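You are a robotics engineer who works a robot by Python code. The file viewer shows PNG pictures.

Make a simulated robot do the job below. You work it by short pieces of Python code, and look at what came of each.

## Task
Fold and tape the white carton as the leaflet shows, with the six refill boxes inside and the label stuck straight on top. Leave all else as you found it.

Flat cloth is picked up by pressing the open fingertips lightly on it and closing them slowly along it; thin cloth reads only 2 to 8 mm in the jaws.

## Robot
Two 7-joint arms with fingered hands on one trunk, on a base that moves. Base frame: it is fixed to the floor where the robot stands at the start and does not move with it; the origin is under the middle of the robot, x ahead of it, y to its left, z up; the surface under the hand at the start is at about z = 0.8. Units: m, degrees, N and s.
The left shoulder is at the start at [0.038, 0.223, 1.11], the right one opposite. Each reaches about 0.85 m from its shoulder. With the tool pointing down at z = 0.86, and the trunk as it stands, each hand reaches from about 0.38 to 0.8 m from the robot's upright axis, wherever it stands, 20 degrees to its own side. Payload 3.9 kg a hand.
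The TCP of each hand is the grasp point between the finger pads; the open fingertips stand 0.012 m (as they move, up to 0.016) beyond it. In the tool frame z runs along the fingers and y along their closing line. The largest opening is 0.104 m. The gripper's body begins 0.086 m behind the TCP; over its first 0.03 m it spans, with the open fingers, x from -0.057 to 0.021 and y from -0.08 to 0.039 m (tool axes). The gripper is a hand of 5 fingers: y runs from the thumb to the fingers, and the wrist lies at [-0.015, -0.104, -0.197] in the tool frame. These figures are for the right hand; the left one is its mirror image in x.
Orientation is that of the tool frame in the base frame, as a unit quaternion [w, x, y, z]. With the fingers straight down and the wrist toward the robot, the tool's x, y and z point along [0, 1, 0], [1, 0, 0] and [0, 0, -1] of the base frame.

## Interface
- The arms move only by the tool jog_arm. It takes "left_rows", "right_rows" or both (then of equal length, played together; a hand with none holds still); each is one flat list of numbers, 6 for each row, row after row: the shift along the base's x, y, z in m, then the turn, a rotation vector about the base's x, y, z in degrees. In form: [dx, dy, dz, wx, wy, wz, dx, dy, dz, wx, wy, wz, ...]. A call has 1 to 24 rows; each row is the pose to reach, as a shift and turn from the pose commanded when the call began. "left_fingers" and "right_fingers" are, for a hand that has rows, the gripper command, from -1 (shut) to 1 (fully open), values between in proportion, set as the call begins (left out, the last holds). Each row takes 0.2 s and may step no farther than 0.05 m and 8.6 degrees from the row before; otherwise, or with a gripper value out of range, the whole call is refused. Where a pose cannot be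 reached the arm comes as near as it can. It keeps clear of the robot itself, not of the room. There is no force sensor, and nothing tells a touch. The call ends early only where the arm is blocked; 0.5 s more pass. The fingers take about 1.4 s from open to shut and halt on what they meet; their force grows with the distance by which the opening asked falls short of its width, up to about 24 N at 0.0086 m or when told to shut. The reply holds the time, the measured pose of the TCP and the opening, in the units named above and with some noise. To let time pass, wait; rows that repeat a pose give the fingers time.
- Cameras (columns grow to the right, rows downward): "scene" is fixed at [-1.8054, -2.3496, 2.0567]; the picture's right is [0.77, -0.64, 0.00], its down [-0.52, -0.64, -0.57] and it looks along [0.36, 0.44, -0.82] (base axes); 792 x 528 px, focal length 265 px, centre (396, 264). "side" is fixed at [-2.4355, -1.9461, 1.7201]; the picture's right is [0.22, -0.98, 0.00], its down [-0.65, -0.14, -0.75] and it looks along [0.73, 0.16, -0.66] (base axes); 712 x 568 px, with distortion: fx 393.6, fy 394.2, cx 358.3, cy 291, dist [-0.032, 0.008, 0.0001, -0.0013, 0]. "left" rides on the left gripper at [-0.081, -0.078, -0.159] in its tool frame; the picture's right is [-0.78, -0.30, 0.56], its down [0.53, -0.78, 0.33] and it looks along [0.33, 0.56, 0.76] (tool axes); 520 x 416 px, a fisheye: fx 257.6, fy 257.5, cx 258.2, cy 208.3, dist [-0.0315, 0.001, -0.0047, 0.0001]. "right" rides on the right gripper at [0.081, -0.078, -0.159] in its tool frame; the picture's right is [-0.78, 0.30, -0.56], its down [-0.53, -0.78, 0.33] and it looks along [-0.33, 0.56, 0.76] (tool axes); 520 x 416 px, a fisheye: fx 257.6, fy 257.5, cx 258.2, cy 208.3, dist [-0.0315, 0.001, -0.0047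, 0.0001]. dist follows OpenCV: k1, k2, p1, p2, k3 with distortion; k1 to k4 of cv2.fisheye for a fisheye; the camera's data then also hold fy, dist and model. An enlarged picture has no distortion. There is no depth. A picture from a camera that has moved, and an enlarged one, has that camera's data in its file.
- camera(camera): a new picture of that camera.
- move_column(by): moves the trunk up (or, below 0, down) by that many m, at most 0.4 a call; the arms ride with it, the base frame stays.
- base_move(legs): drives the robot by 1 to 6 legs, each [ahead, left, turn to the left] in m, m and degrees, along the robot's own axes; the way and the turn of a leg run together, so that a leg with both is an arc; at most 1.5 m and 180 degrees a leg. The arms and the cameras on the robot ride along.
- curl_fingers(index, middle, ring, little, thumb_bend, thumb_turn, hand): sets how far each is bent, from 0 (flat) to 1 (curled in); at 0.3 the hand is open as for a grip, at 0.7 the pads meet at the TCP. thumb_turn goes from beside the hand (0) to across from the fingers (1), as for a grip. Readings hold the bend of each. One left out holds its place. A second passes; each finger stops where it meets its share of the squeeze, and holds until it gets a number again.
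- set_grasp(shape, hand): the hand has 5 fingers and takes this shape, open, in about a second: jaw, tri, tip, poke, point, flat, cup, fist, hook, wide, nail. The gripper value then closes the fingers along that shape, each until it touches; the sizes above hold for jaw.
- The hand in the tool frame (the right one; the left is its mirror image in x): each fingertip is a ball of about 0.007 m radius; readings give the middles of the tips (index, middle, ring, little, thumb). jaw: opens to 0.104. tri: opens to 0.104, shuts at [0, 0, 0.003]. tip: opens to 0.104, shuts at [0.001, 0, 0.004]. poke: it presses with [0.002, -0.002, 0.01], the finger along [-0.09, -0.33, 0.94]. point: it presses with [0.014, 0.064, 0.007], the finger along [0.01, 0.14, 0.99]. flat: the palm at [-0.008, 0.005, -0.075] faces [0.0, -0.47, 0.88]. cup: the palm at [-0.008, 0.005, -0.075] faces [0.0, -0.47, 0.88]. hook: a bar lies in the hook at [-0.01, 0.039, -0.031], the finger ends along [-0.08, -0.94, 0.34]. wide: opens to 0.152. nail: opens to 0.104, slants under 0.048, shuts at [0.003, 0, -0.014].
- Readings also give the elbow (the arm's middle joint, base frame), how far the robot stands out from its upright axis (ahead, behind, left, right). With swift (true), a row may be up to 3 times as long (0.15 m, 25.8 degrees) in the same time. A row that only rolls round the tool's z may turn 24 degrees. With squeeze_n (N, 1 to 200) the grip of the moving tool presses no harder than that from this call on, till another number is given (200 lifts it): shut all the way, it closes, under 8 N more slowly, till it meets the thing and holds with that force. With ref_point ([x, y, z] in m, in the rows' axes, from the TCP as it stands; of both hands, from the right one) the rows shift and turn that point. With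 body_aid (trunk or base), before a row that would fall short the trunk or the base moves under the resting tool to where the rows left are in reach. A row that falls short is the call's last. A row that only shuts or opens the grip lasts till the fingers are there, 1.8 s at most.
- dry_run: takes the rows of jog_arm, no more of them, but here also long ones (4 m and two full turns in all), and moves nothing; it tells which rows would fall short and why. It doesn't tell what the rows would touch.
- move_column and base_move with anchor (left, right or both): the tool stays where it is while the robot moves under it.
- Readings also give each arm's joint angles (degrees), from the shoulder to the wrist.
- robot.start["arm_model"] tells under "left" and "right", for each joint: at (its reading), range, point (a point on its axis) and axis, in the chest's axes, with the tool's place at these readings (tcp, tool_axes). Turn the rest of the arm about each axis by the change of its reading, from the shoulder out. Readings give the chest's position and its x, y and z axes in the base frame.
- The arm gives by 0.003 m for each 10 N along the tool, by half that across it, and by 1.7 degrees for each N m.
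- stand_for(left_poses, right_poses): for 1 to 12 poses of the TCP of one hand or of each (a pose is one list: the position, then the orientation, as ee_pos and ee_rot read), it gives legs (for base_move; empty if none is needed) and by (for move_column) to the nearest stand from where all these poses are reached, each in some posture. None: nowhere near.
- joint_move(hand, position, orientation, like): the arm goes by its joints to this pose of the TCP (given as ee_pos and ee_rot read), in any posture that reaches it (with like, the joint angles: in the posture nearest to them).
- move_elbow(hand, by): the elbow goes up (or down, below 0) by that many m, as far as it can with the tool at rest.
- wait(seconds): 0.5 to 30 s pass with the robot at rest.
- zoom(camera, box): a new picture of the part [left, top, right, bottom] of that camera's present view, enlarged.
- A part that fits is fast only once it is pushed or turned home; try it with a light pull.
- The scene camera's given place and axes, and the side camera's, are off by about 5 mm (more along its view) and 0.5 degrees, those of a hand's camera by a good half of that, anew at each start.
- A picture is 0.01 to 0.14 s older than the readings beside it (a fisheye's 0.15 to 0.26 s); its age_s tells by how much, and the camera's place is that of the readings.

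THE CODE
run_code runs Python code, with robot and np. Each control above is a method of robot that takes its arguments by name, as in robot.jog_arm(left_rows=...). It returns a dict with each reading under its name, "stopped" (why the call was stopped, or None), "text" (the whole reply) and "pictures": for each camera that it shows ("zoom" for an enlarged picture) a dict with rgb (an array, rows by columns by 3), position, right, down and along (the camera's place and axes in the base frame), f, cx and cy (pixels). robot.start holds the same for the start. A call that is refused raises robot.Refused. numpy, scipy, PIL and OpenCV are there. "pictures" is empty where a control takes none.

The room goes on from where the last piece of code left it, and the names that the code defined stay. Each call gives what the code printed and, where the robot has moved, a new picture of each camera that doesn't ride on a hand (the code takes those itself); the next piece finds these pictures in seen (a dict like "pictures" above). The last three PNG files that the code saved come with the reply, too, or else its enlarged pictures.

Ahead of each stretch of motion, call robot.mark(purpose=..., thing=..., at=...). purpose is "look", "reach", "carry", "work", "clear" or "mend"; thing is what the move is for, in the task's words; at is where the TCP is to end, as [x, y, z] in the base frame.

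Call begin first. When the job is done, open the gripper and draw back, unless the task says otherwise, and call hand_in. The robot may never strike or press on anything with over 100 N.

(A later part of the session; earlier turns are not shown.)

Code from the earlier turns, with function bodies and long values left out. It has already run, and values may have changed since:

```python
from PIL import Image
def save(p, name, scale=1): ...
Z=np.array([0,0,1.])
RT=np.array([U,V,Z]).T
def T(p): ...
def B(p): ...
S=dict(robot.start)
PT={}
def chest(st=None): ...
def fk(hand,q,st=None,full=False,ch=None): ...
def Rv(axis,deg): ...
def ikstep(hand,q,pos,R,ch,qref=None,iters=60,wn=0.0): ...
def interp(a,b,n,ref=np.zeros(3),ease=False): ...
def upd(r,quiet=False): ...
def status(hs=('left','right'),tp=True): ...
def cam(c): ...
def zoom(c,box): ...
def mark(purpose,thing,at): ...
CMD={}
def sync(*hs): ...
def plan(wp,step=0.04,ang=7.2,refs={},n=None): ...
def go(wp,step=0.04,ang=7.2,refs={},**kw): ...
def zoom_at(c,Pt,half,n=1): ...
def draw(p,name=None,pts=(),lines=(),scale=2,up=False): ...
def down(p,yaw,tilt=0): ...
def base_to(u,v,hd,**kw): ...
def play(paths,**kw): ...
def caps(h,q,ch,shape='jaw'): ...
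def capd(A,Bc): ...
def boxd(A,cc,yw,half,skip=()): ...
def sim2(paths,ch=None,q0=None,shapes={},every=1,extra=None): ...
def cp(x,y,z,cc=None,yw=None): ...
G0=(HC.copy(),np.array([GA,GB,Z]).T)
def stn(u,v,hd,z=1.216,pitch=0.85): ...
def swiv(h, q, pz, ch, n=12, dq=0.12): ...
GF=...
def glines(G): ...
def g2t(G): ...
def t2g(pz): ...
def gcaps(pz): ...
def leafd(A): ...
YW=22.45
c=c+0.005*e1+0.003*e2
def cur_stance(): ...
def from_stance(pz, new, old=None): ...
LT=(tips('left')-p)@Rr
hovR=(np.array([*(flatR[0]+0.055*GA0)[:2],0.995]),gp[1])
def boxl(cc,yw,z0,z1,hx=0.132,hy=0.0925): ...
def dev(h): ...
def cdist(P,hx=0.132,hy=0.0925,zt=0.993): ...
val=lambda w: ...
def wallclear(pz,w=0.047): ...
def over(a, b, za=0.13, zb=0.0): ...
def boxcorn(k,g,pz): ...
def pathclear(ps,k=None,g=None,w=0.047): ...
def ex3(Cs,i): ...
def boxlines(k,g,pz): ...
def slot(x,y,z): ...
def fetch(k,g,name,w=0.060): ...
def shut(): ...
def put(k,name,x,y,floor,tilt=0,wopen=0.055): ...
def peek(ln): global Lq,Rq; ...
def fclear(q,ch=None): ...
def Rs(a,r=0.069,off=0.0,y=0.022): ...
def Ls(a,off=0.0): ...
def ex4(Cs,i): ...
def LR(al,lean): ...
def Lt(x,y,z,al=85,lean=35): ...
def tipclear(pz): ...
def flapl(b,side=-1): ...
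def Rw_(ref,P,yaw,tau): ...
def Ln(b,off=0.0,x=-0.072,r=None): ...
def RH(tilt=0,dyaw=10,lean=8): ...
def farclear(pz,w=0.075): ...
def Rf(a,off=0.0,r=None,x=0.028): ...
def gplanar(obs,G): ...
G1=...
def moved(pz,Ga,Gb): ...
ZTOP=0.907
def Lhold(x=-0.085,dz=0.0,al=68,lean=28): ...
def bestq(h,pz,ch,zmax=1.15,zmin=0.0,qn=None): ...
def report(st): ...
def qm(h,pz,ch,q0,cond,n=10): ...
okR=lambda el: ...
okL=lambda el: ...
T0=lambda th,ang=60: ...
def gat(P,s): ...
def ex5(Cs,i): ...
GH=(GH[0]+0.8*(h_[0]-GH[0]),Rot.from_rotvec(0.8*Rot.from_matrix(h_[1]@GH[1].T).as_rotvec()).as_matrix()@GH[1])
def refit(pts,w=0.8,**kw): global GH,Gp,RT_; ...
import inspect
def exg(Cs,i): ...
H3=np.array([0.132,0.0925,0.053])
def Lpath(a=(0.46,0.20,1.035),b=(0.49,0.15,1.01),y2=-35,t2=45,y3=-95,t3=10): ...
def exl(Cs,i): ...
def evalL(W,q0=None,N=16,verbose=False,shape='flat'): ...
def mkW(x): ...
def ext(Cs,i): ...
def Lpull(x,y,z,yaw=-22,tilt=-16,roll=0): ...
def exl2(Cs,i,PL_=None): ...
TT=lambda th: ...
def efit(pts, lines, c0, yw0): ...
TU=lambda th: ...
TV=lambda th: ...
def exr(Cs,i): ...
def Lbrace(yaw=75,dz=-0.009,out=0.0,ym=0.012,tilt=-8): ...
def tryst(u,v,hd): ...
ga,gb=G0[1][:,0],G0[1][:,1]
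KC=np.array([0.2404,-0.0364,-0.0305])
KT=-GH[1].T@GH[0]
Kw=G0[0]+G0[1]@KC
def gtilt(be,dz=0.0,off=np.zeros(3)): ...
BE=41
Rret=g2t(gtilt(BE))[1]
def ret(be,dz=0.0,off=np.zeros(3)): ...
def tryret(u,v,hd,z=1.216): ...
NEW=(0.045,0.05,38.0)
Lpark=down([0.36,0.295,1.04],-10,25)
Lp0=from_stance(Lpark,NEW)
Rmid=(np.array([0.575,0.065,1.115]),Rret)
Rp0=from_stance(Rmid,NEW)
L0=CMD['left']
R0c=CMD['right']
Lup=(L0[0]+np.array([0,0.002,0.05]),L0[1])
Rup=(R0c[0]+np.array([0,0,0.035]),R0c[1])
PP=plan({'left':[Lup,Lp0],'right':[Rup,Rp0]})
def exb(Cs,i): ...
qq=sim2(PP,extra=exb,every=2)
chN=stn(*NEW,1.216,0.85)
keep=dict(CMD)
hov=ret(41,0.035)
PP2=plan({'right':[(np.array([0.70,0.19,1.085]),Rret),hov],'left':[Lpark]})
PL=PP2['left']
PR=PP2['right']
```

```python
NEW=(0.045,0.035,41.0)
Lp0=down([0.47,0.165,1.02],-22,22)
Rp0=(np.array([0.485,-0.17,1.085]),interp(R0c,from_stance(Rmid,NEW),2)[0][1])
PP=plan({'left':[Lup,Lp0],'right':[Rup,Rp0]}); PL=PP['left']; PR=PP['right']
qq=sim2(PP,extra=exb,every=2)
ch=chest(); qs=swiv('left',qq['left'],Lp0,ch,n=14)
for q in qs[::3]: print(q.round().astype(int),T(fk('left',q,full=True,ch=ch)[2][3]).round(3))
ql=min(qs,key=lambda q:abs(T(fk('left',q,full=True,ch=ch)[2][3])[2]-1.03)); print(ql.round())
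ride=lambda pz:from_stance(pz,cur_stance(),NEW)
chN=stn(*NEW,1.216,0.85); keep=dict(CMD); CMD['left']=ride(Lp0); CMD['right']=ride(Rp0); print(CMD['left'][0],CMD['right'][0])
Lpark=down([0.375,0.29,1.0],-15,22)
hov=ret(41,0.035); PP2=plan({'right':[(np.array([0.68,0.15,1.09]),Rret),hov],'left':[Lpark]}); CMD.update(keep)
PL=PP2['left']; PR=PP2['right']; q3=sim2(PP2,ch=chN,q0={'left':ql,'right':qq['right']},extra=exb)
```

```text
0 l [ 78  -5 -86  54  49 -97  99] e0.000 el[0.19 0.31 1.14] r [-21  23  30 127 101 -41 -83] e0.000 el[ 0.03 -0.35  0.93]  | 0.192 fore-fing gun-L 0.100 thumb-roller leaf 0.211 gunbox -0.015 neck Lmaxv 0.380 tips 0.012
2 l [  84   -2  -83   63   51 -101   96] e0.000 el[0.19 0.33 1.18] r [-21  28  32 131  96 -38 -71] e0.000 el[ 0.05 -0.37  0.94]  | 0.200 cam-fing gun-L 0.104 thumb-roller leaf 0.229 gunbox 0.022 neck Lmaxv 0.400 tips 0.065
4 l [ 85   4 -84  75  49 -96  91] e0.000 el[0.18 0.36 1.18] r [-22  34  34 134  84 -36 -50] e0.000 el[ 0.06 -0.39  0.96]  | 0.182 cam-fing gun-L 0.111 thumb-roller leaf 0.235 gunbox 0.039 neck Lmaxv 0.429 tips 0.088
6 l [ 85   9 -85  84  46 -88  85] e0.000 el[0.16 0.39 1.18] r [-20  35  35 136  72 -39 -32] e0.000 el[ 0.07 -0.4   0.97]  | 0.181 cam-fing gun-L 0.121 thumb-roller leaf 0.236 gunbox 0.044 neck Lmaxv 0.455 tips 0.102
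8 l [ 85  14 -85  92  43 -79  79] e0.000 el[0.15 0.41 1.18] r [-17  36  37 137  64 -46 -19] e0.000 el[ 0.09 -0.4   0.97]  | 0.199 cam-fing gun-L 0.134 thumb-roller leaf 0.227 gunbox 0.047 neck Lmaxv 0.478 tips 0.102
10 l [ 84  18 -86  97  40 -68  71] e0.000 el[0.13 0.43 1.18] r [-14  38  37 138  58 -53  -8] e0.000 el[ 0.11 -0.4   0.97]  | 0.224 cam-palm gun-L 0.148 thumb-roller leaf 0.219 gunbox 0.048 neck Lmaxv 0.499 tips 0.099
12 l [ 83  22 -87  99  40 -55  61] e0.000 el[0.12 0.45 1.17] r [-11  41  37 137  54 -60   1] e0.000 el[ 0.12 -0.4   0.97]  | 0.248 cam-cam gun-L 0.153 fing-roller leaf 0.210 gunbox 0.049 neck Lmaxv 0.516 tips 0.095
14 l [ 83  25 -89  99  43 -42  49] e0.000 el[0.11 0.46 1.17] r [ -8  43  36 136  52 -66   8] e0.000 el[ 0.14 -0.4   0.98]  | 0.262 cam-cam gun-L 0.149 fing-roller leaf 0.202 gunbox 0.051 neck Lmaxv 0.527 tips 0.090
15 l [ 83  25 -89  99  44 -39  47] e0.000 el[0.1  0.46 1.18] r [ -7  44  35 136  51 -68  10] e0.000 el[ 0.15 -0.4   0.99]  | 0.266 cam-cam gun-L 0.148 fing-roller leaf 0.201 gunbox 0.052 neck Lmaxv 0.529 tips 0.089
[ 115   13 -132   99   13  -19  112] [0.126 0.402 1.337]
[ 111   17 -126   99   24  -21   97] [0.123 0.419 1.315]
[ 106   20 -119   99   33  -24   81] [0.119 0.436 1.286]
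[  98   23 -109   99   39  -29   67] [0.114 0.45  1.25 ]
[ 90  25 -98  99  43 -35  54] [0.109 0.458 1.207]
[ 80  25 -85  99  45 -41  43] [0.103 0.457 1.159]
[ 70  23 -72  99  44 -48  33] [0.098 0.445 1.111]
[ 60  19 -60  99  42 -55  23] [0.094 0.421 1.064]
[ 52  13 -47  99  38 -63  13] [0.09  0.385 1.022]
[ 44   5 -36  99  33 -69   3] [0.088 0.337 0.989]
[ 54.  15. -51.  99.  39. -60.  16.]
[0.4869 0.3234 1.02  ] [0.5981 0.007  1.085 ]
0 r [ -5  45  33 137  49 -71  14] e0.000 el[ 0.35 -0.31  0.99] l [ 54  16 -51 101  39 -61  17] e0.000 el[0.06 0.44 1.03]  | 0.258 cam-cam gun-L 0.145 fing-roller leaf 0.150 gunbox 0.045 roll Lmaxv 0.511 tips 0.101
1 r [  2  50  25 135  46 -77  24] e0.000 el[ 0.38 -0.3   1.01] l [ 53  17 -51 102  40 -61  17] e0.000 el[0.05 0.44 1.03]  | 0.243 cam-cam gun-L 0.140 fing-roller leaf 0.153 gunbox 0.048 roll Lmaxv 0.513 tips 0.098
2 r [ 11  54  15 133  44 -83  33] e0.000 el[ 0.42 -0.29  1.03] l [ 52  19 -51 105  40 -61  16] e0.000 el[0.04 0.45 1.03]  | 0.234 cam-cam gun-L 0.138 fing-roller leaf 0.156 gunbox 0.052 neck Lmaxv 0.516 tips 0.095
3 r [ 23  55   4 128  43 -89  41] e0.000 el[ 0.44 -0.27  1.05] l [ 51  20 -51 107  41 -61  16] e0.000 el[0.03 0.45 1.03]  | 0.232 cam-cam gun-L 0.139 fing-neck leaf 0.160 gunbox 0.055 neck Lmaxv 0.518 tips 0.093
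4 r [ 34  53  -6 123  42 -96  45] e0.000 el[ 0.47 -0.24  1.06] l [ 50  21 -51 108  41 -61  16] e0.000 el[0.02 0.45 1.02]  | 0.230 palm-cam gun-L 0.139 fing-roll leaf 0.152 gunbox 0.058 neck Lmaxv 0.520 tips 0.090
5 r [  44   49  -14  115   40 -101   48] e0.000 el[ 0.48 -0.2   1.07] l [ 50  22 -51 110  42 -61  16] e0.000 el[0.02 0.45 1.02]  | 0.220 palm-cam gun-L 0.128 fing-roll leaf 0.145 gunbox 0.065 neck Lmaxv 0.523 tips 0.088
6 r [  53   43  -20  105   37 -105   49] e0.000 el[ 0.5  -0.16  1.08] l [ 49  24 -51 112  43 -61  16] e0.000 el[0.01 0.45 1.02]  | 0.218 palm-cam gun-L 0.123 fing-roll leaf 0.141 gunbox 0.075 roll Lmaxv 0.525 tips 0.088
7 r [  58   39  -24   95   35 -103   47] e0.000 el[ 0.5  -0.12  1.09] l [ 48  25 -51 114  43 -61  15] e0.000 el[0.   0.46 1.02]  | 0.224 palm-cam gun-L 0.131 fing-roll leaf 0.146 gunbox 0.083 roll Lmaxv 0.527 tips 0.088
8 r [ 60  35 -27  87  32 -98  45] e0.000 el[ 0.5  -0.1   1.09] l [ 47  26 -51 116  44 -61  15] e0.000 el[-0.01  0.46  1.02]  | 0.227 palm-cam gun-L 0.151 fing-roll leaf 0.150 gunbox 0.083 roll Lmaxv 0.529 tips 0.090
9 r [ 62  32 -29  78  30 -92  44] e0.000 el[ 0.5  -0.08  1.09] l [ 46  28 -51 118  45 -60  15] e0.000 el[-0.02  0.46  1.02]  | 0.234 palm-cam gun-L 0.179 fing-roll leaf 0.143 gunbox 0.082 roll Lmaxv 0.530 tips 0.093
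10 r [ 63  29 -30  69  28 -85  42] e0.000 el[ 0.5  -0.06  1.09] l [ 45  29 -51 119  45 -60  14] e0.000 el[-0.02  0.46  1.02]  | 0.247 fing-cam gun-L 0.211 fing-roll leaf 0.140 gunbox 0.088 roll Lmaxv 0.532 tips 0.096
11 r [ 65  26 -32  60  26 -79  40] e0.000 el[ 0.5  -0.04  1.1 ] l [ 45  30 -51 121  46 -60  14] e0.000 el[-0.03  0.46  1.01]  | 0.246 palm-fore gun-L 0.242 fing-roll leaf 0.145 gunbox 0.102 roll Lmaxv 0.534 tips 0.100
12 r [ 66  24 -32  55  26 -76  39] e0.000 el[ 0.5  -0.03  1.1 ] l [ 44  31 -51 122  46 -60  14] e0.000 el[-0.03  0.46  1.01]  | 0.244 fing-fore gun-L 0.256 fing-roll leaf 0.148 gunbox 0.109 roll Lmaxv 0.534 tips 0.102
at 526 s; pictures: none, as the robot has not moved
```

```python
NEW=(0.045,0.035,40.0)
Lp0=(np.array([0.425,0.172,0.965]),L0[1])
Rp0=(np.array([0.475,-0.185,1.075]),interp(R0c,from_stance(Rmid,NEW),4)[0][1])
PP=plan({'left':[(L0[0]+np.array([0,0.002,0.04]),L0[1]),Lp0],'right':[Rup,Rp0]},step=0.03); PL=PP['left']; PR=PP['right']
qq=sim2(PP,extra=exb)
ride=lambda pz:from_stance(pz,cur_stance(),NEW)
chN=stn(*NEW,1.216,0.85); keep=dict(CMD); CMD['left']=ride(Lp0); CMD['right']=ride(Rp0); print(CMD['left'][0],CMD['right'][0])
hov=ret(41,0.035); PP2=plan({'right':[(np.array([0.69,0.13,1.085]),Rv(Z,-4)@Rret),hov],'left':[CMD['left']]}); CMD.update(keep)
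PL=PP2['left']; PR=PP2['right']; q3=sim2(PP2,ch=chN,q0=qq,extra=exb)
```

```text
0 l [ 77  -5 -86  54  48 -96  99] e0.000 el[0.19 0.31 1.14] r [-21  23  30 127 101 -41 -82] e0.000 el[ 0.03 -0.35  0.93]  | 0.190 fore-fing gun-L 0.100 thumb-roller leaf 0.213 gunbox -0.011 neck Lmaxv 0.379 tips 0.009
1 l [ 79  -4 -85  55  50 -98  98] e0.000 el[0.19 0.31 1.15] r [-21  27  32 130  98 -39 -74] e0.000 el[ 0.05 -0.36  0.94]  | 0.191 fore-fing gun-L 0.102 thumb-roller leaf 0.226 gunbox 0.015 neck Lmaxv 0.383 tips 0.019
2 l [  81   -4  -84   60   51 -102  100] e0.000 el[0.19 0.32 1.16] r [-22  32  35 132  92 -37 -60] e0.000 el[ 0.06 -0.39  0.96]  | 0.202 fore-fing gun-L 0.112 thumb-roller leaf 0.231 gunbox 0.033 neck Lmaxv 0.389 tips 0.036
3 l [  81   -3  -83   66   51 -106  104] e0.000 el[0.19 0.32 1.16] r [-24  36  40 132  86 -38 -45] e0.000 el[ 0.06 -0.41  0.97]  | 0.214 cam-fing gun-L 0.125 thumb-roller leaf 0.229 gunbox 0.040 neck Lmaxv 0.391 tips 0.043
4 l [  81   -3  -83   70   52 -109  108] e0.000 el[0.19 0.32 1.16] r [-25  39  43 131  81 -40 -35] e0.000 el[ 0.07 -0.42  0.98]  | 0.217 cam-fing gun-L 0.139 cam-roller leaf 0.220 gunbox 0.048 neck Lmaxv 0.391 tips 0.047
5 l [  80   -3  -83   72   52 -110  109] e0.000 el[0.19 0.32 1.16] r [-25  40  45 131  80 -41 -31] e0.000 el[ 0.07 -0.42  0.99]  | 0.220 cam-fing gun-L 0.141 cam-roller leaf 0.215 gunbox 0.053 neck Lmaxv 0.390 tips 0.047
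[0.4467 0.3101 0.965 ] [ 0.592  -0.0198  1.075 ]
0 r [-25  40  45 132  75 -42 -24] e0.000 el[ 0.27 -0.36  0.99] l [  80   -3  -83   73   52 -110  110] e0.000 el[0.18 0.39 1.16]  | 0.219 cam-fing gun-L 0.140 cam-roller leaf 0.135 gunbox 0.032 roll Lmaxv 0.462 tips 0.069
1 r [-22  41  43 134  65 -47 -11] e0.000 el[ 0.28 -0.35  0.99] l [  80   -3  -83   73   52 -110  110] e0.000 el[0.18 0.39 1.16]  | 0.217 cam-fing gun-L 0.138 cam-roller leaf 0.137 gunbox 0.034 roll Lmaxv 0.462 tips 0.069
2 r [-18  44  40 136  56 -54   2] e0.000 el[ 0.3  -0.35  1.  ] l [  80   -3  -83   73   52 -110  110] e0.000 el[0.18 0.39 1.16]  | 0.215 cam-fing gun-L 0.137 cam-roller leaf 0.139 gunbox 0.037 roll Lmaxv 0.462 tips 0.069
3 r [-13  47  36 137  49 -62  14] e0.000 el[ 0.33 -0.34  1.  ] l [  80   -3  -83   73   52 -110  110] e0.000 el[0.18 0.39 1.16]  | 0.212 cam-fing gun-L 0.137 cam-roller leaf 0.141 gunbox 0.040 roll Lmaxv 0.462 tips 0.069
4 r [ -7  51  30 136  45 -69  24] e0.000 el[ 0.36 -0.33  1.02] l [  80   -3  -83   73   52 -110  110] e0.000 el[0.18 0.39 1.16]  | 0.190 fore-cam gun-L 0.138 cam-roller leaf 0.142 gunbox 0.043 roll Lmaxv 0.462 tips 0.069
5 r [  0  55  22 134  43 -75  33] e0.000 el[ 0.39 -0.33  1.04] l [  80   -3  -83   73   52 -110  110] e0.000 el[0.18 0.39 1.16]  | 0.169 fore-cam gun-L 0.130 cam-roll leaf 0.143 gunbox 0.047 roll Lmaxv 0.462 tips 0.069
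6 r [ 10  60  12 132  43 -81  42] e0.000 el[ 0.42 -0.32  1.06] l [  80   -3  -83   73   52 -110  110] e0.000 el[0.18 0.39 1.16]  | 0.150 fore-cam gun-L 0.120 cam-roll leaf 0.143 gunbox 0.051 roll Lmaxv 0.462 tips 0.069
7 r [ 23  61   0 127  44 -87  48] e0.000 el[ 0.44 -0.3   1.08] l [  80   -3  -83   73   52 -110  110] e0.000 el[0.18 0.39 1.16]  | 0.133 fore-cam gun-L 0.108 cam-roll leaf 0.144 gunbox 0.056 roll Lmaxv 0.462 tips 0.069
8 r [ 35  58 -10 121  43 -94  51] e0.000 el[ 0.46 -0.26  1.08] l [  80   -3  -83   73   52 -110  110] e0.000 el[0.18 0.39 1.16]  | 0.120 fore-cam gun-L 0.095 cam-roll leaf 0.136 gunbox 0.061 roll Lmaxv 0.462 tips 0.069
9 r [  46   52  -18  113   41 -101   52] e0.000 el[ 0.48 -0.22  1.08] l [  80   -3  -83   73   52 -110  110] e0.000 el[0.18 0.39 1.16]  | 0.116 fore-cam gun-L 0.082 cam-roll leaf 0.125 gunbox 0.069 roll Lmaxv 0.462 tips 0.069
10 r [  54   45  -24  102   38 -103   52] e0.000 el[ 0.5  -0.17  1.09] l [  80   -3  -83   73   52 -110  110] e0.000 el[0.18 0.39 1.16]  | 0.122 cam-cam gun-L 0.075 cam-roll leaf 0.119 gunbox 0.079 roll Lmaxv 0.462 tips 0.069
11 r [  59   41  -27   93   35 -101   50] e0.000 el[ 0.5  -0.14  1.1 ] l [  80   -3  -83   73   52 -110  110] e0.000 el[0.18 0.39 1.16]  | 0.117 cam-cam gun-L 0.080 cam-roll leaf 0.123 gunbox 0.088 roll Lmaxv 0.462 tips 0.069
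12 r [ 61  37 -30  85  32 -96  49] e0.000 el[ 0.5  -0.12  1.1 ] l [  80   -3  -83   73   52 -110  110] e0.000 el[0.18 0.39 1.16]  | 0.109 cam-cam gun-L 0.102 cam-roll leaf 0.130 gunbox 0.088 roll Lmaxv 0.462 tips 0.069
13 r [ 62  33 -32  77  30 -90  47] e0.000 el[ 0.5  -0.09  1.1 ] l [  80   -3  -83   73   52 -110  110] e0.000 el[0.18 0.39 1.16]  | 0.105 cam-cam gun-L 0.130 cam-roll leaf 0.130 gunbox 0.087 roll Lmaxv 0.462 tips 0.069
14 r [ 64  29 -34  68  29 -84  44] e0.000 el[ 0.5  -0.07  1.1 ] l [  80   -3  -83   73   52 -110  110] e0.000 el[0.18 0.39 1.16]  | 0.108 cam-cam gun-L 0.160 cam-roll leaf 0.133 gunbox 0.092 roll Lmaxv 0.462 tips 0.069
15 r [ 66  25 -35  58  28 -77  41] e0.000 el[ 0.5  -0.05  1.11] l [  80   -3  -83   73   52 -110  110] e0.000 el[0.18 0.39 1.16]  | 0.100 cam-fore gun-L 0.189 cam-roll leaf 0.142 gunbox 0.103 roll Lmaxv 0.462 tips 0.069
16 r [ 67  24 -35  53  28 -74  40] e0.000 el[ 0.49 -0.04  1.11] l [  80   -3  -83   73   52 -110  110] e0.000 el[0.18 0.39 1.16]  | 0.096 cam-fore gun-L 0.200 cam-roll leaf 0.148 gunbox 0.109 roll Lmaxv 0.462 tips 0.069
at 526 s; pictures: none, as the robot has not moved
```

```python
Lp0=(np.array([0.425,0.172,0.965]),down([0,0,0],63,-2)[1]@Rv([0,1,0],5))
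PP=plan({'left':[(L0[0]+np.array([0,0.002,0.04]),L0[1]),Lp0],'right':[Rup,Rp0]},step=0.03)
mark('clear','tape gun and left hand off the taped carton',Rp0[0])
r=play(PP); print(r['stopped'],dev('left'),dev('right'))
peek(boxl(c,YW,0.80,0.906,0.131,0.0915))
zs_=zoom_at('scene',cp(0,0,0.88),18,4); save(zs_,'z2.png',1.2)
```

```text
None (array([-0.0018,  0.0005,  0.    ]), array([0.1, 0.2, 0.1])) (array([0.0001, 0.0009, 0.0024]), array([-0. , -0.1,  0.1]))
at 528 s; pictures: scene, side, h.png, z2.png
```

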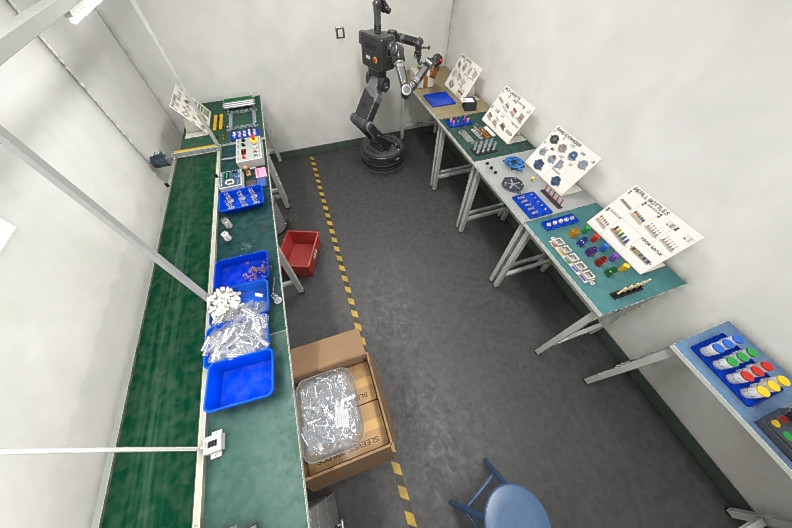

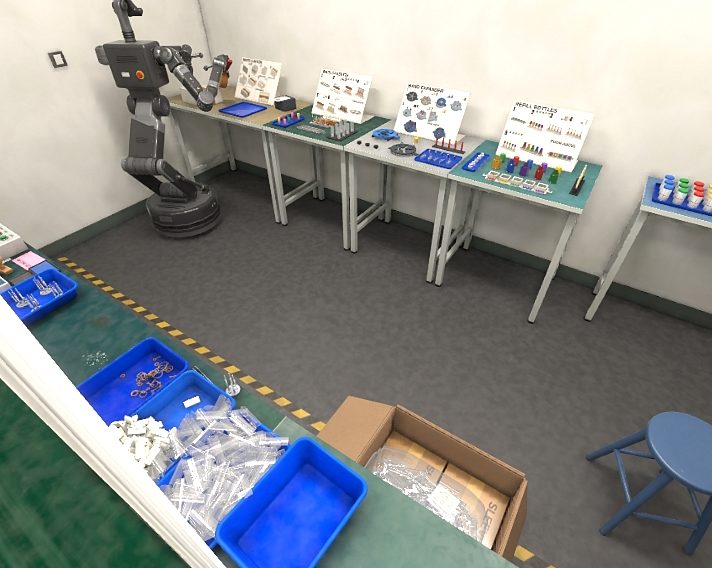

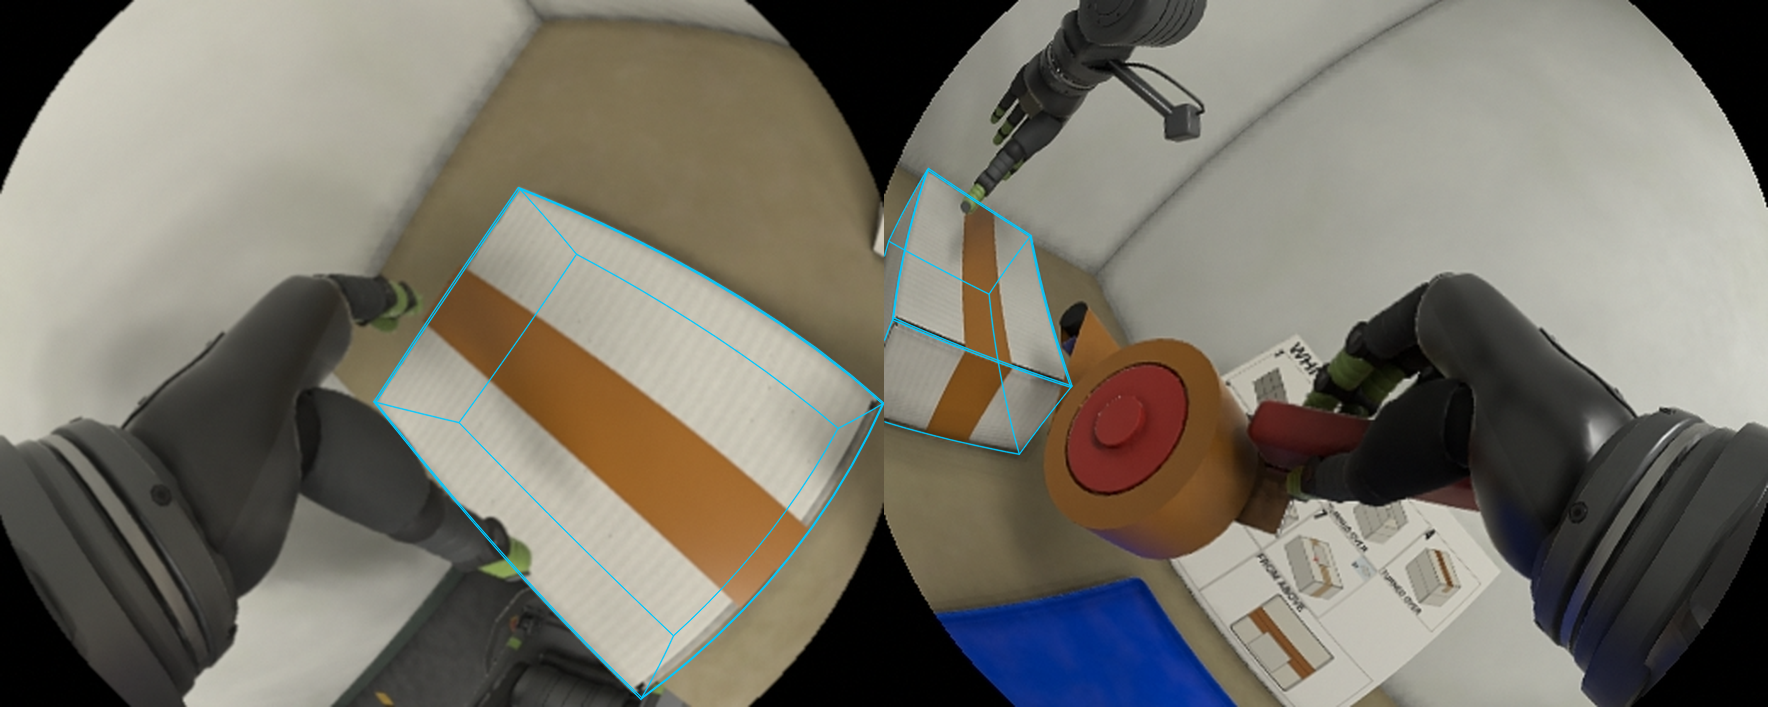

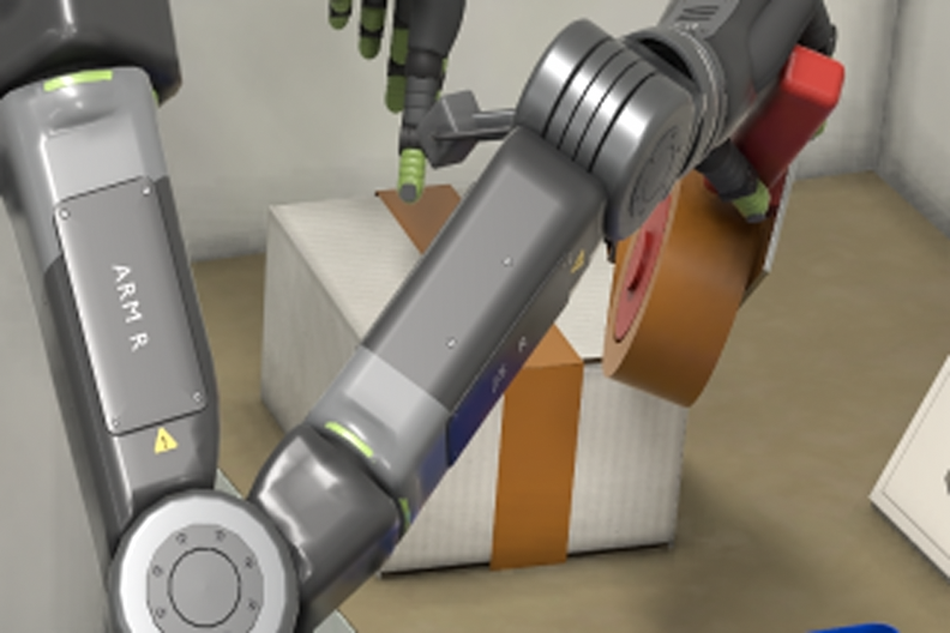

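```python
hov=ret(41,0.04)
mark('carry','tape gun back to its place',ret(0,-0.004)[0])
r=base_to(*NEW); print(r['stopped']); sync(); status(tp=False)
PP2=plan({'right':[(np.array([0.69,0.13,1.085]),Rv(Z,-4)@Rret),hov]}); PR=PP2['right']; PL=[CMD['left']]*len(PR)
q3=sim2(PP2,extra=exb,every=4)
if r['stopped'] is None:
    r=play(PP2); print(r['stopped'],dev('right')); status(('right',))
gB=zoom('right',[60,100,250,290]); Rq=cam('right'); ln=glines(G0)
Image.fromarray(np.hstack([draw(gB,scale=1.5),draw(Rq,lines=ln,scale=780/416)[:780]])).save('h.png')
zs_=zoom_at('scene',np.array([0.77,0.28,0.88]),16,4); Image.fromarray(draw(zs_,lines=ln,scale=1.2)).save('z2.png')
```

```text
None
left tcp [0.4407 0.3112 0.9654] q [  84   -3  -90   76   54 -108  112] elbow [0.177 0.395 1.178] bend [0.2, 0.2, 0.05, 0.01, 0.22, 0.93] w 0.1218
right tcp [ 0.5883 -0.0174  1.0775] q [-24  39  45 132  79 -43 -30] elbow [ 0.264 -0.353  0.986] bend [0.72, 0.72, 0.73, 0.77, 0.7, 1.0] w 0.0187
t 530.1 robot [0.038 0.034] 39.9 chest [0.023 0.015 1.214] pitch 0.9 [-0.329, 0.063]
0 r [-23  40  45 133  73 -44 -23] e0.000 el[ 0.27 -0.35  0.99]  | 0.198 cam-fing gun-L 0.123 cam-roller leaf 0.140 gunbox 0.033 roll Lmaxv 0.460 tips 0.062
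4 r [ -6  51  29 136  45 -70  24] e0.000 el[ 0.36 -0.33  1.01]  | 0.170 fore-cam gun-L 0.120 cam-roll leaf 0.145 gunbox 0.044 roll Lmaxv 0.460 tips 0.062
8 r [ 36  57 -10 121  43 -95  51] e0.000 el[ 0.46 -0.26  1.08]  | 0.113 fore-cam gun-L 0.081 cam-roll leaf 0.138 gunbox 0.061 roll Lmaxv 0.460 tips 0.062
12 r [ 62  37 -30  85  32 -96  48] e0.000 el[ 0.5  -0.12  1.1 ]  | 0.119 cam-cam gun-L 0.105 cam-roll leaf 0.130 gunbox 0.089 roll Lmaxv 0.460 tips 0.062
16 r [ 69  23 -35  52  28 -75  39] e0.000 el[ 0.49 -0.04  1.11]  | 0.091 cam-fore gun-L 0.207 cam-roll leaf 0.149 gunbox 0.110 roll Lmaxv 0.460 tips 0.062
None (array([-0.0002, -0.0009, -0.0009]), array([-0.3, -0.2, -0.3]))
right tcp [0.7769 0.2472 0.9972] q [ 67  23 -33  54  26 -76  39] elbow [ 0.491 -0.034  1.107] bend [0.71, 0.72, 0.73, 0.77, 0.7, 1.0] w 0.0187
   tips [[0.7802, 0.2557, 0.9966], [0.783, 0.2388, 0.9956], [0.7851, 0.2212, 0.9988], [0.7813, 0.2043, 1.0124], [0.7511, 0.24, 0.9917]]
t 534.1 robot [0.038 0.034] 39.9 chest [0.023 0.018 1.214] pitch 1.1 [-0.329, 0.063]
at 534 s; pictures: scene, side, h.png, z2.png
```

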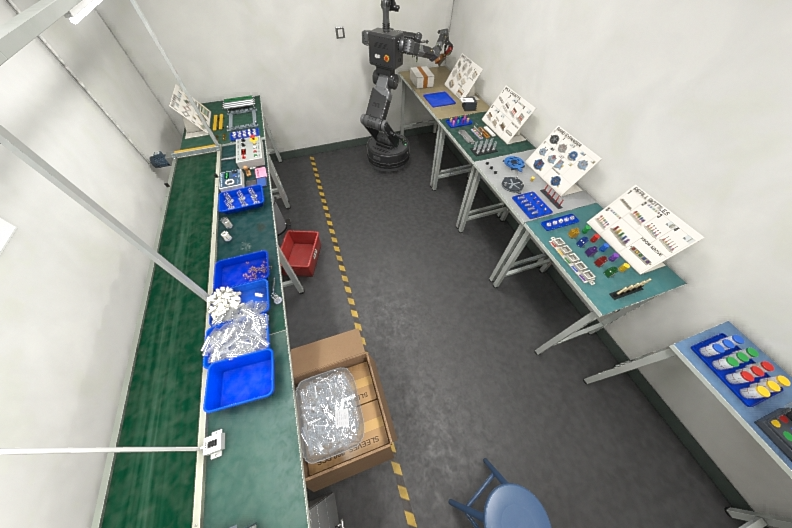

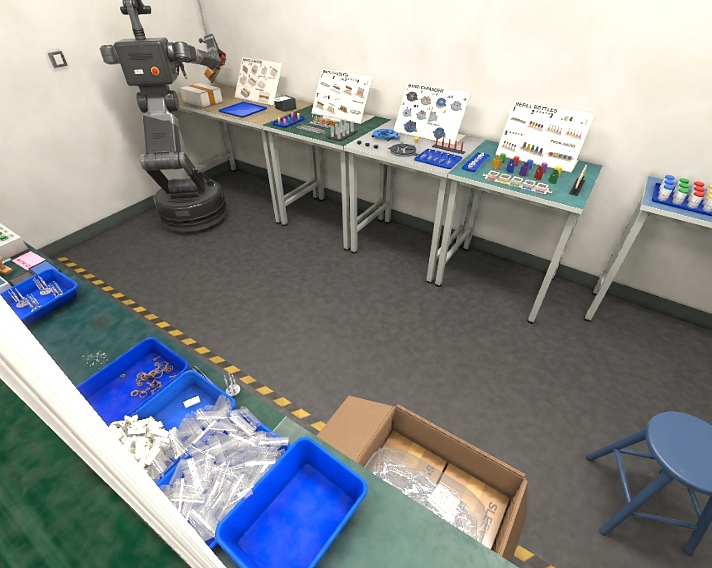

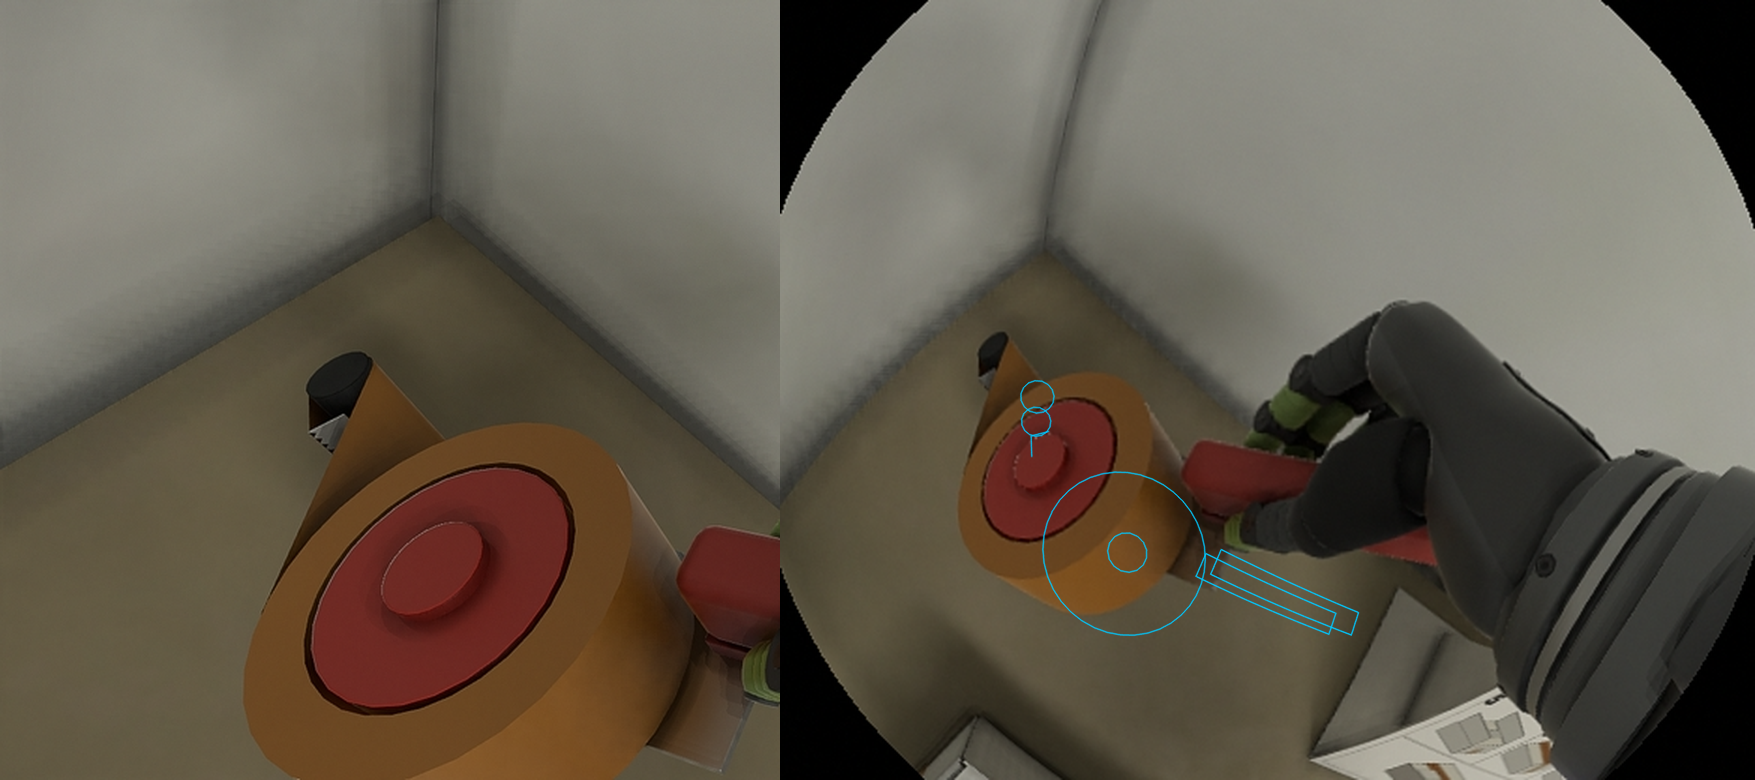

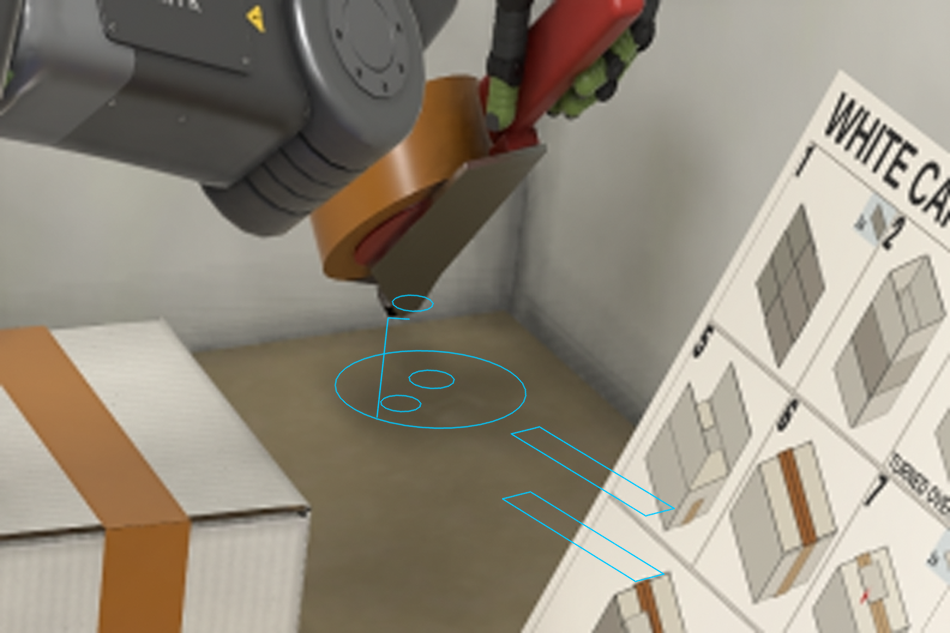

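```python
r=go({'right':[ret(41,-0.001)]},step=0.02); print(dev('right'))
upd(robot.curl_fingers(ring=.5,little=.45,hand='right'))
r=go({'right':[ret(be,-0.001) for be in (35,28,20,12)]},step=0.022); print(r['stopped'],dev('right')); status(('right',))
Rq=cam('right'); ln=glines(gtilt(12))
Image.fromarray(draw(Rq,lines=ln,scale=1.9)).save('h.png')
zs_=zoom_at('scene',np.array([0.77,0.26,0.86]),16,4); Image.fromarray(draw(zs_,lines=ln,scale=1.2)).save('z2.png')
```

```text
(array([ 0.0013,  0.0015, -0.0009]), array([-0.1, -0.1,  0.3]))
None (array([ 0.001 ,  0.0012, -0.0013]), array([0.6, 0.3, 0.3]))
right tcp [0.7896 0.1907 0.8702] q [ 54  28 -30  53  28 -61  35] elbow [ 0.475 -0.08   1.05 ] bend [0.71, 0.71, 0.5, 0.48, 0.7, 1.0] w 0.0179
   tips [[0.7939, 0.1985, 0.8692], [0.7967, 0.1819, 0.8669], [0.8292, 0.1731, 0.866], [0.8359, 0.162, 0.876], [0.7638, 0.1844, 0.8646]]
t 539.0 robot [0.038 0.034] 39.9 chest [0.022 0.017 1.214] pitch 1.0 [-0.329, 0.063]
at 539 s; pictures: scene, side, h.png, z2.png
```

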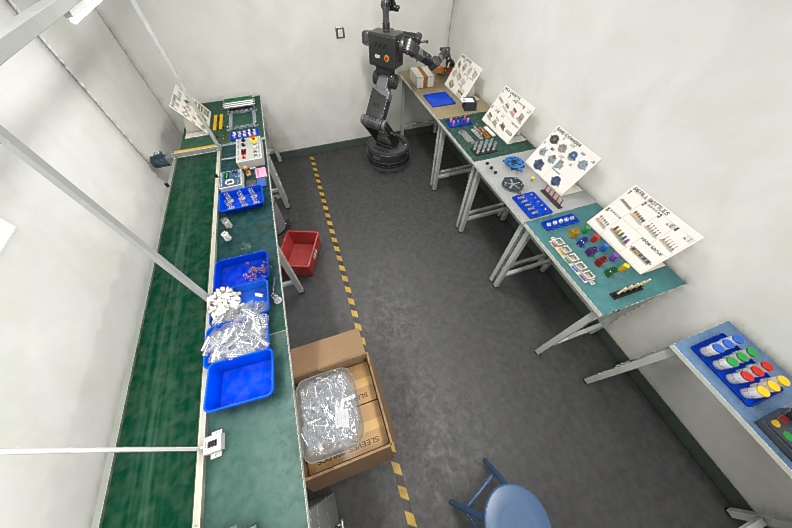

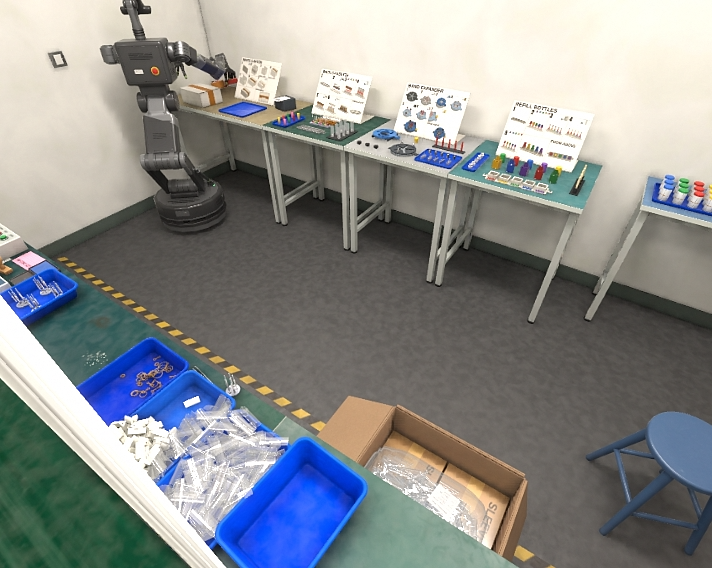

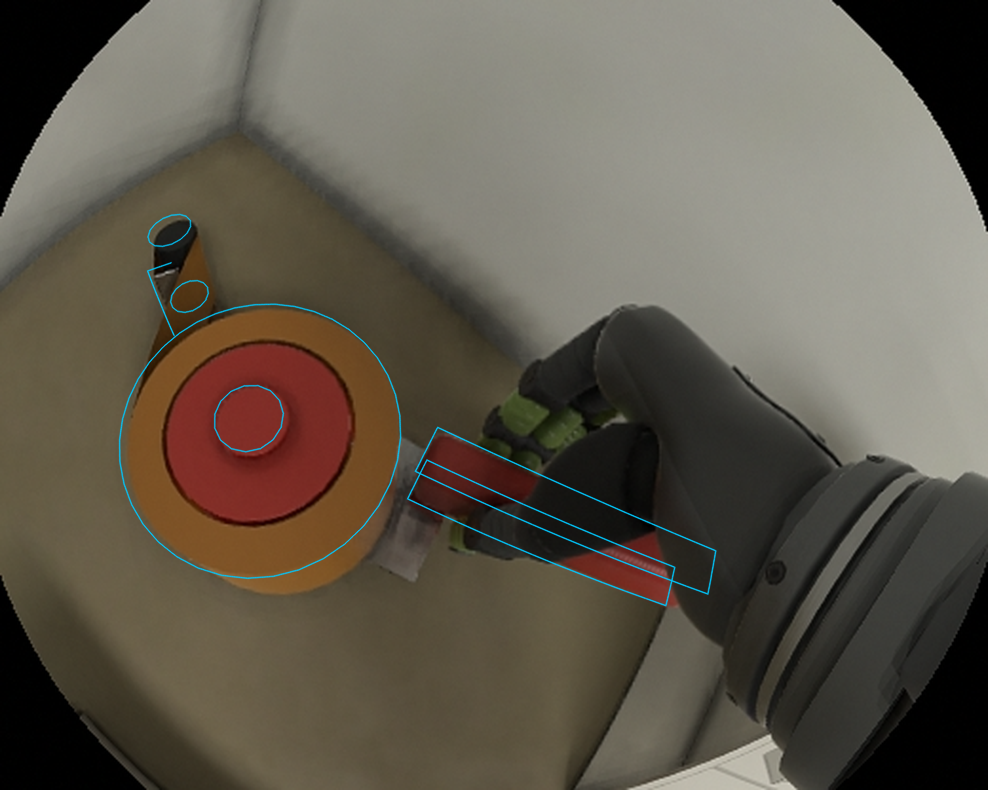

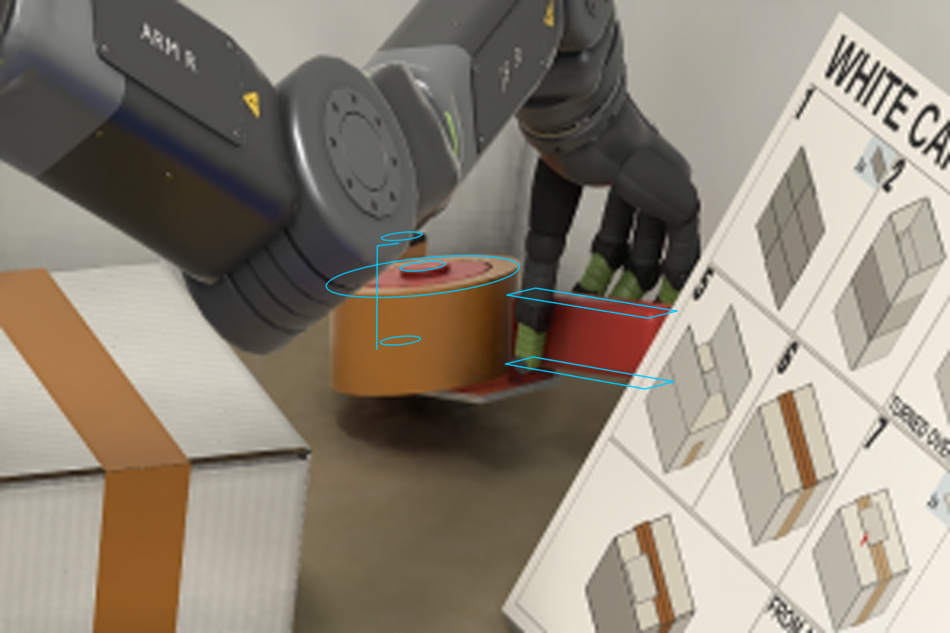

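```python
r=go({'right':[ret(6,-0.0015),ret(0,-0.003)]},step=0.018); print(r['stopped'],dev('right'))
p0,Rr=CMD['right']
mark('clear','tape gun',p0+np.array([0,0,0.1]))
r=play({'right':[CMD['right']]},right_fingers=0.15); print(S['right_grip_width'])
r=go({'right':[(p0+np.array([0,0,0.05]),Rr),(p0+np.array([-0.02,0.0,0.12]),Rr)]},step=0.035); status(('right',))
Rq=cam('right'); ln=glines(G0)
Image.fromarray(draw(Rq,lines=ln,scale=1.9)).save('h.png')
zs_=zoom_at('scene',np.array([0.77,0.26,0.86]),16,4); Image.fromarray(draw(zs_,lines=ln,scale=1.2)).save('z2.png')
```

```text
None (array([-0.0012,  0.001 , -0.0008]), array([ 0.1, -0.1, -0.1]))
0.0621
right tcp [0.7699 0.1811 0.9472] q [ 55  33 -31  67  30 -74  39] elbow [ 0.484 -0.107  1.067] bend [0.47, 0.47, 0.47, 0.47, 0.47, 0.99] w 0.0604
   tips [[0.8043, 0.1965, 0.9434], [0.8091, 0.1796, 0.942], [0.8133, 0.1634, 0.943], [0.8193, 0.1478, 0.9519], [0.7338, 0.1722, 0.9449]]
t 544.2 robot [0.038 0.034] 39.9 chest [0.022 0.017 1.214] pitch 1.0 [-0.329, 0.063]
at 544 s; pictures: scene, side, h.png, z2.png
```

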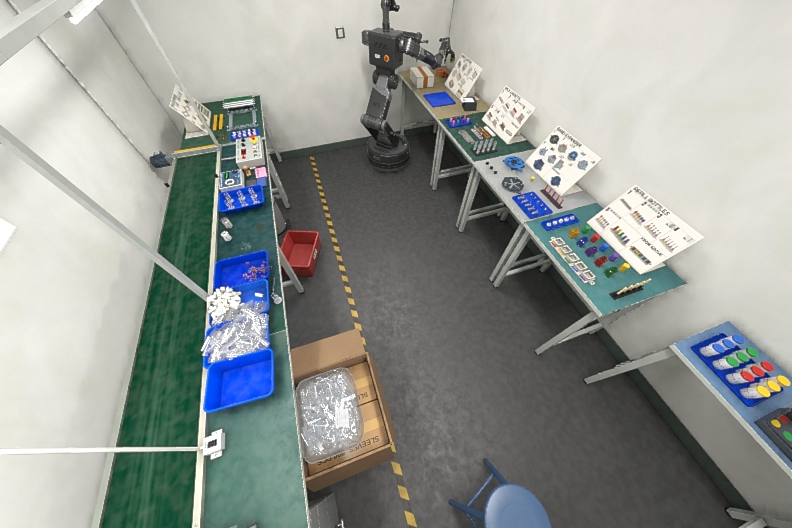

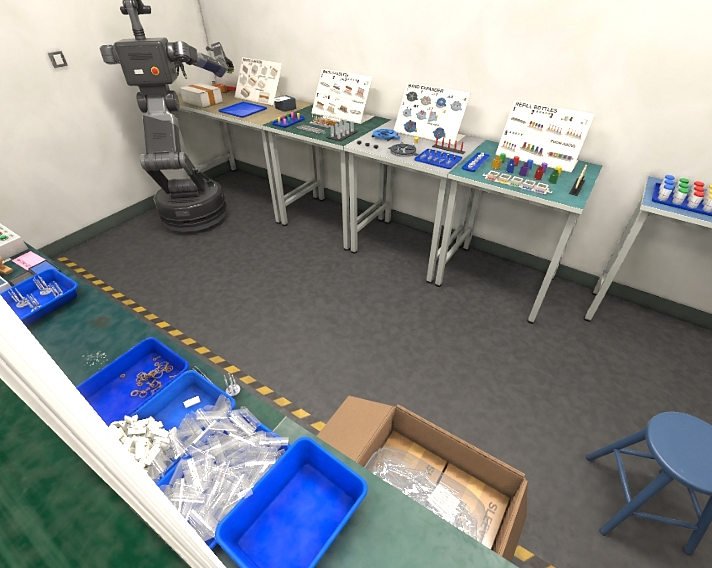

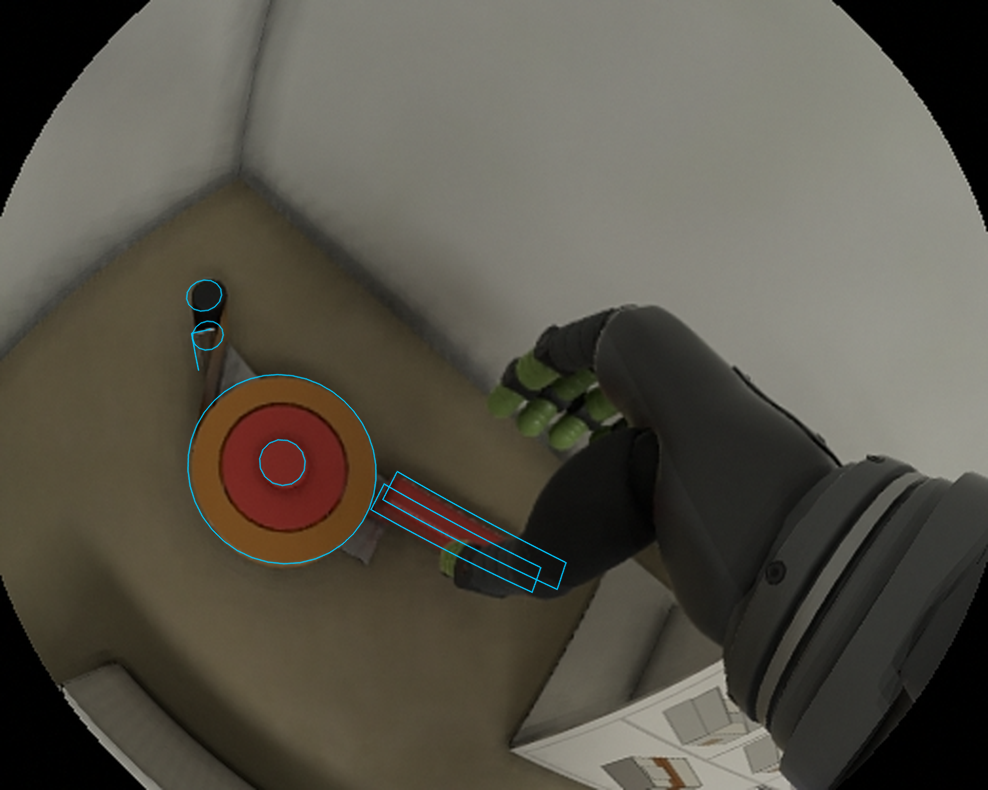

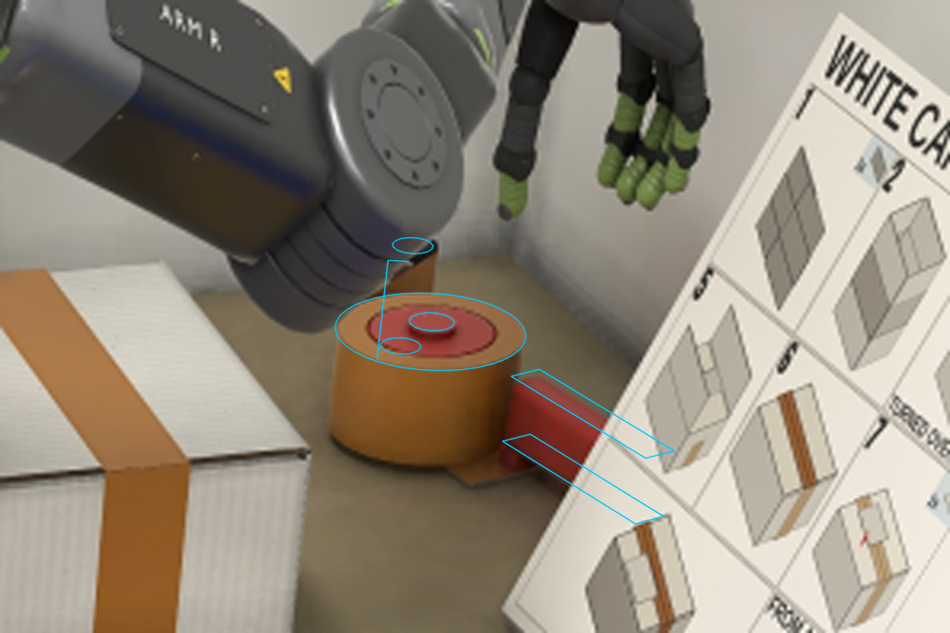

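```python
print({k:np.round(v,4).tolist() for k,v in PT.items() if 'label' in k or 'disp' in k or 'tray' in k})
LC=np.mean([PT[k] for k in PT if k.startswith('label_')],0); print(LC)
ln=[np.array([PT['label_'+k] for k in ('nl','nr','fr','fl','nl')])]
za=zoom_at('side',LC-[0.02,0,0.02],17,5); Image.fromarray(draw(za,lines=ln,scale=1.9)).save('z.png')
zb=zoom_at('scene',LC-[0.02,0,0.02],13,5); Image.fromarray(draw(zb,lines=ln,scale=1.6)).save('z2.png')
```

```text
{'label_nl': [0.6095, -0.4634, 0.8738], 'label_nr': [0.5918, -0.5369, 0.8735], 'label_fr': [0.702, -0.5643, 0.8751], 'label_fl': [0.7214, -0.4891, 0.8746]}
[ 0.6562 -0.5134  0.8743]
at 544 s; pictures: z.png, z2.png
```

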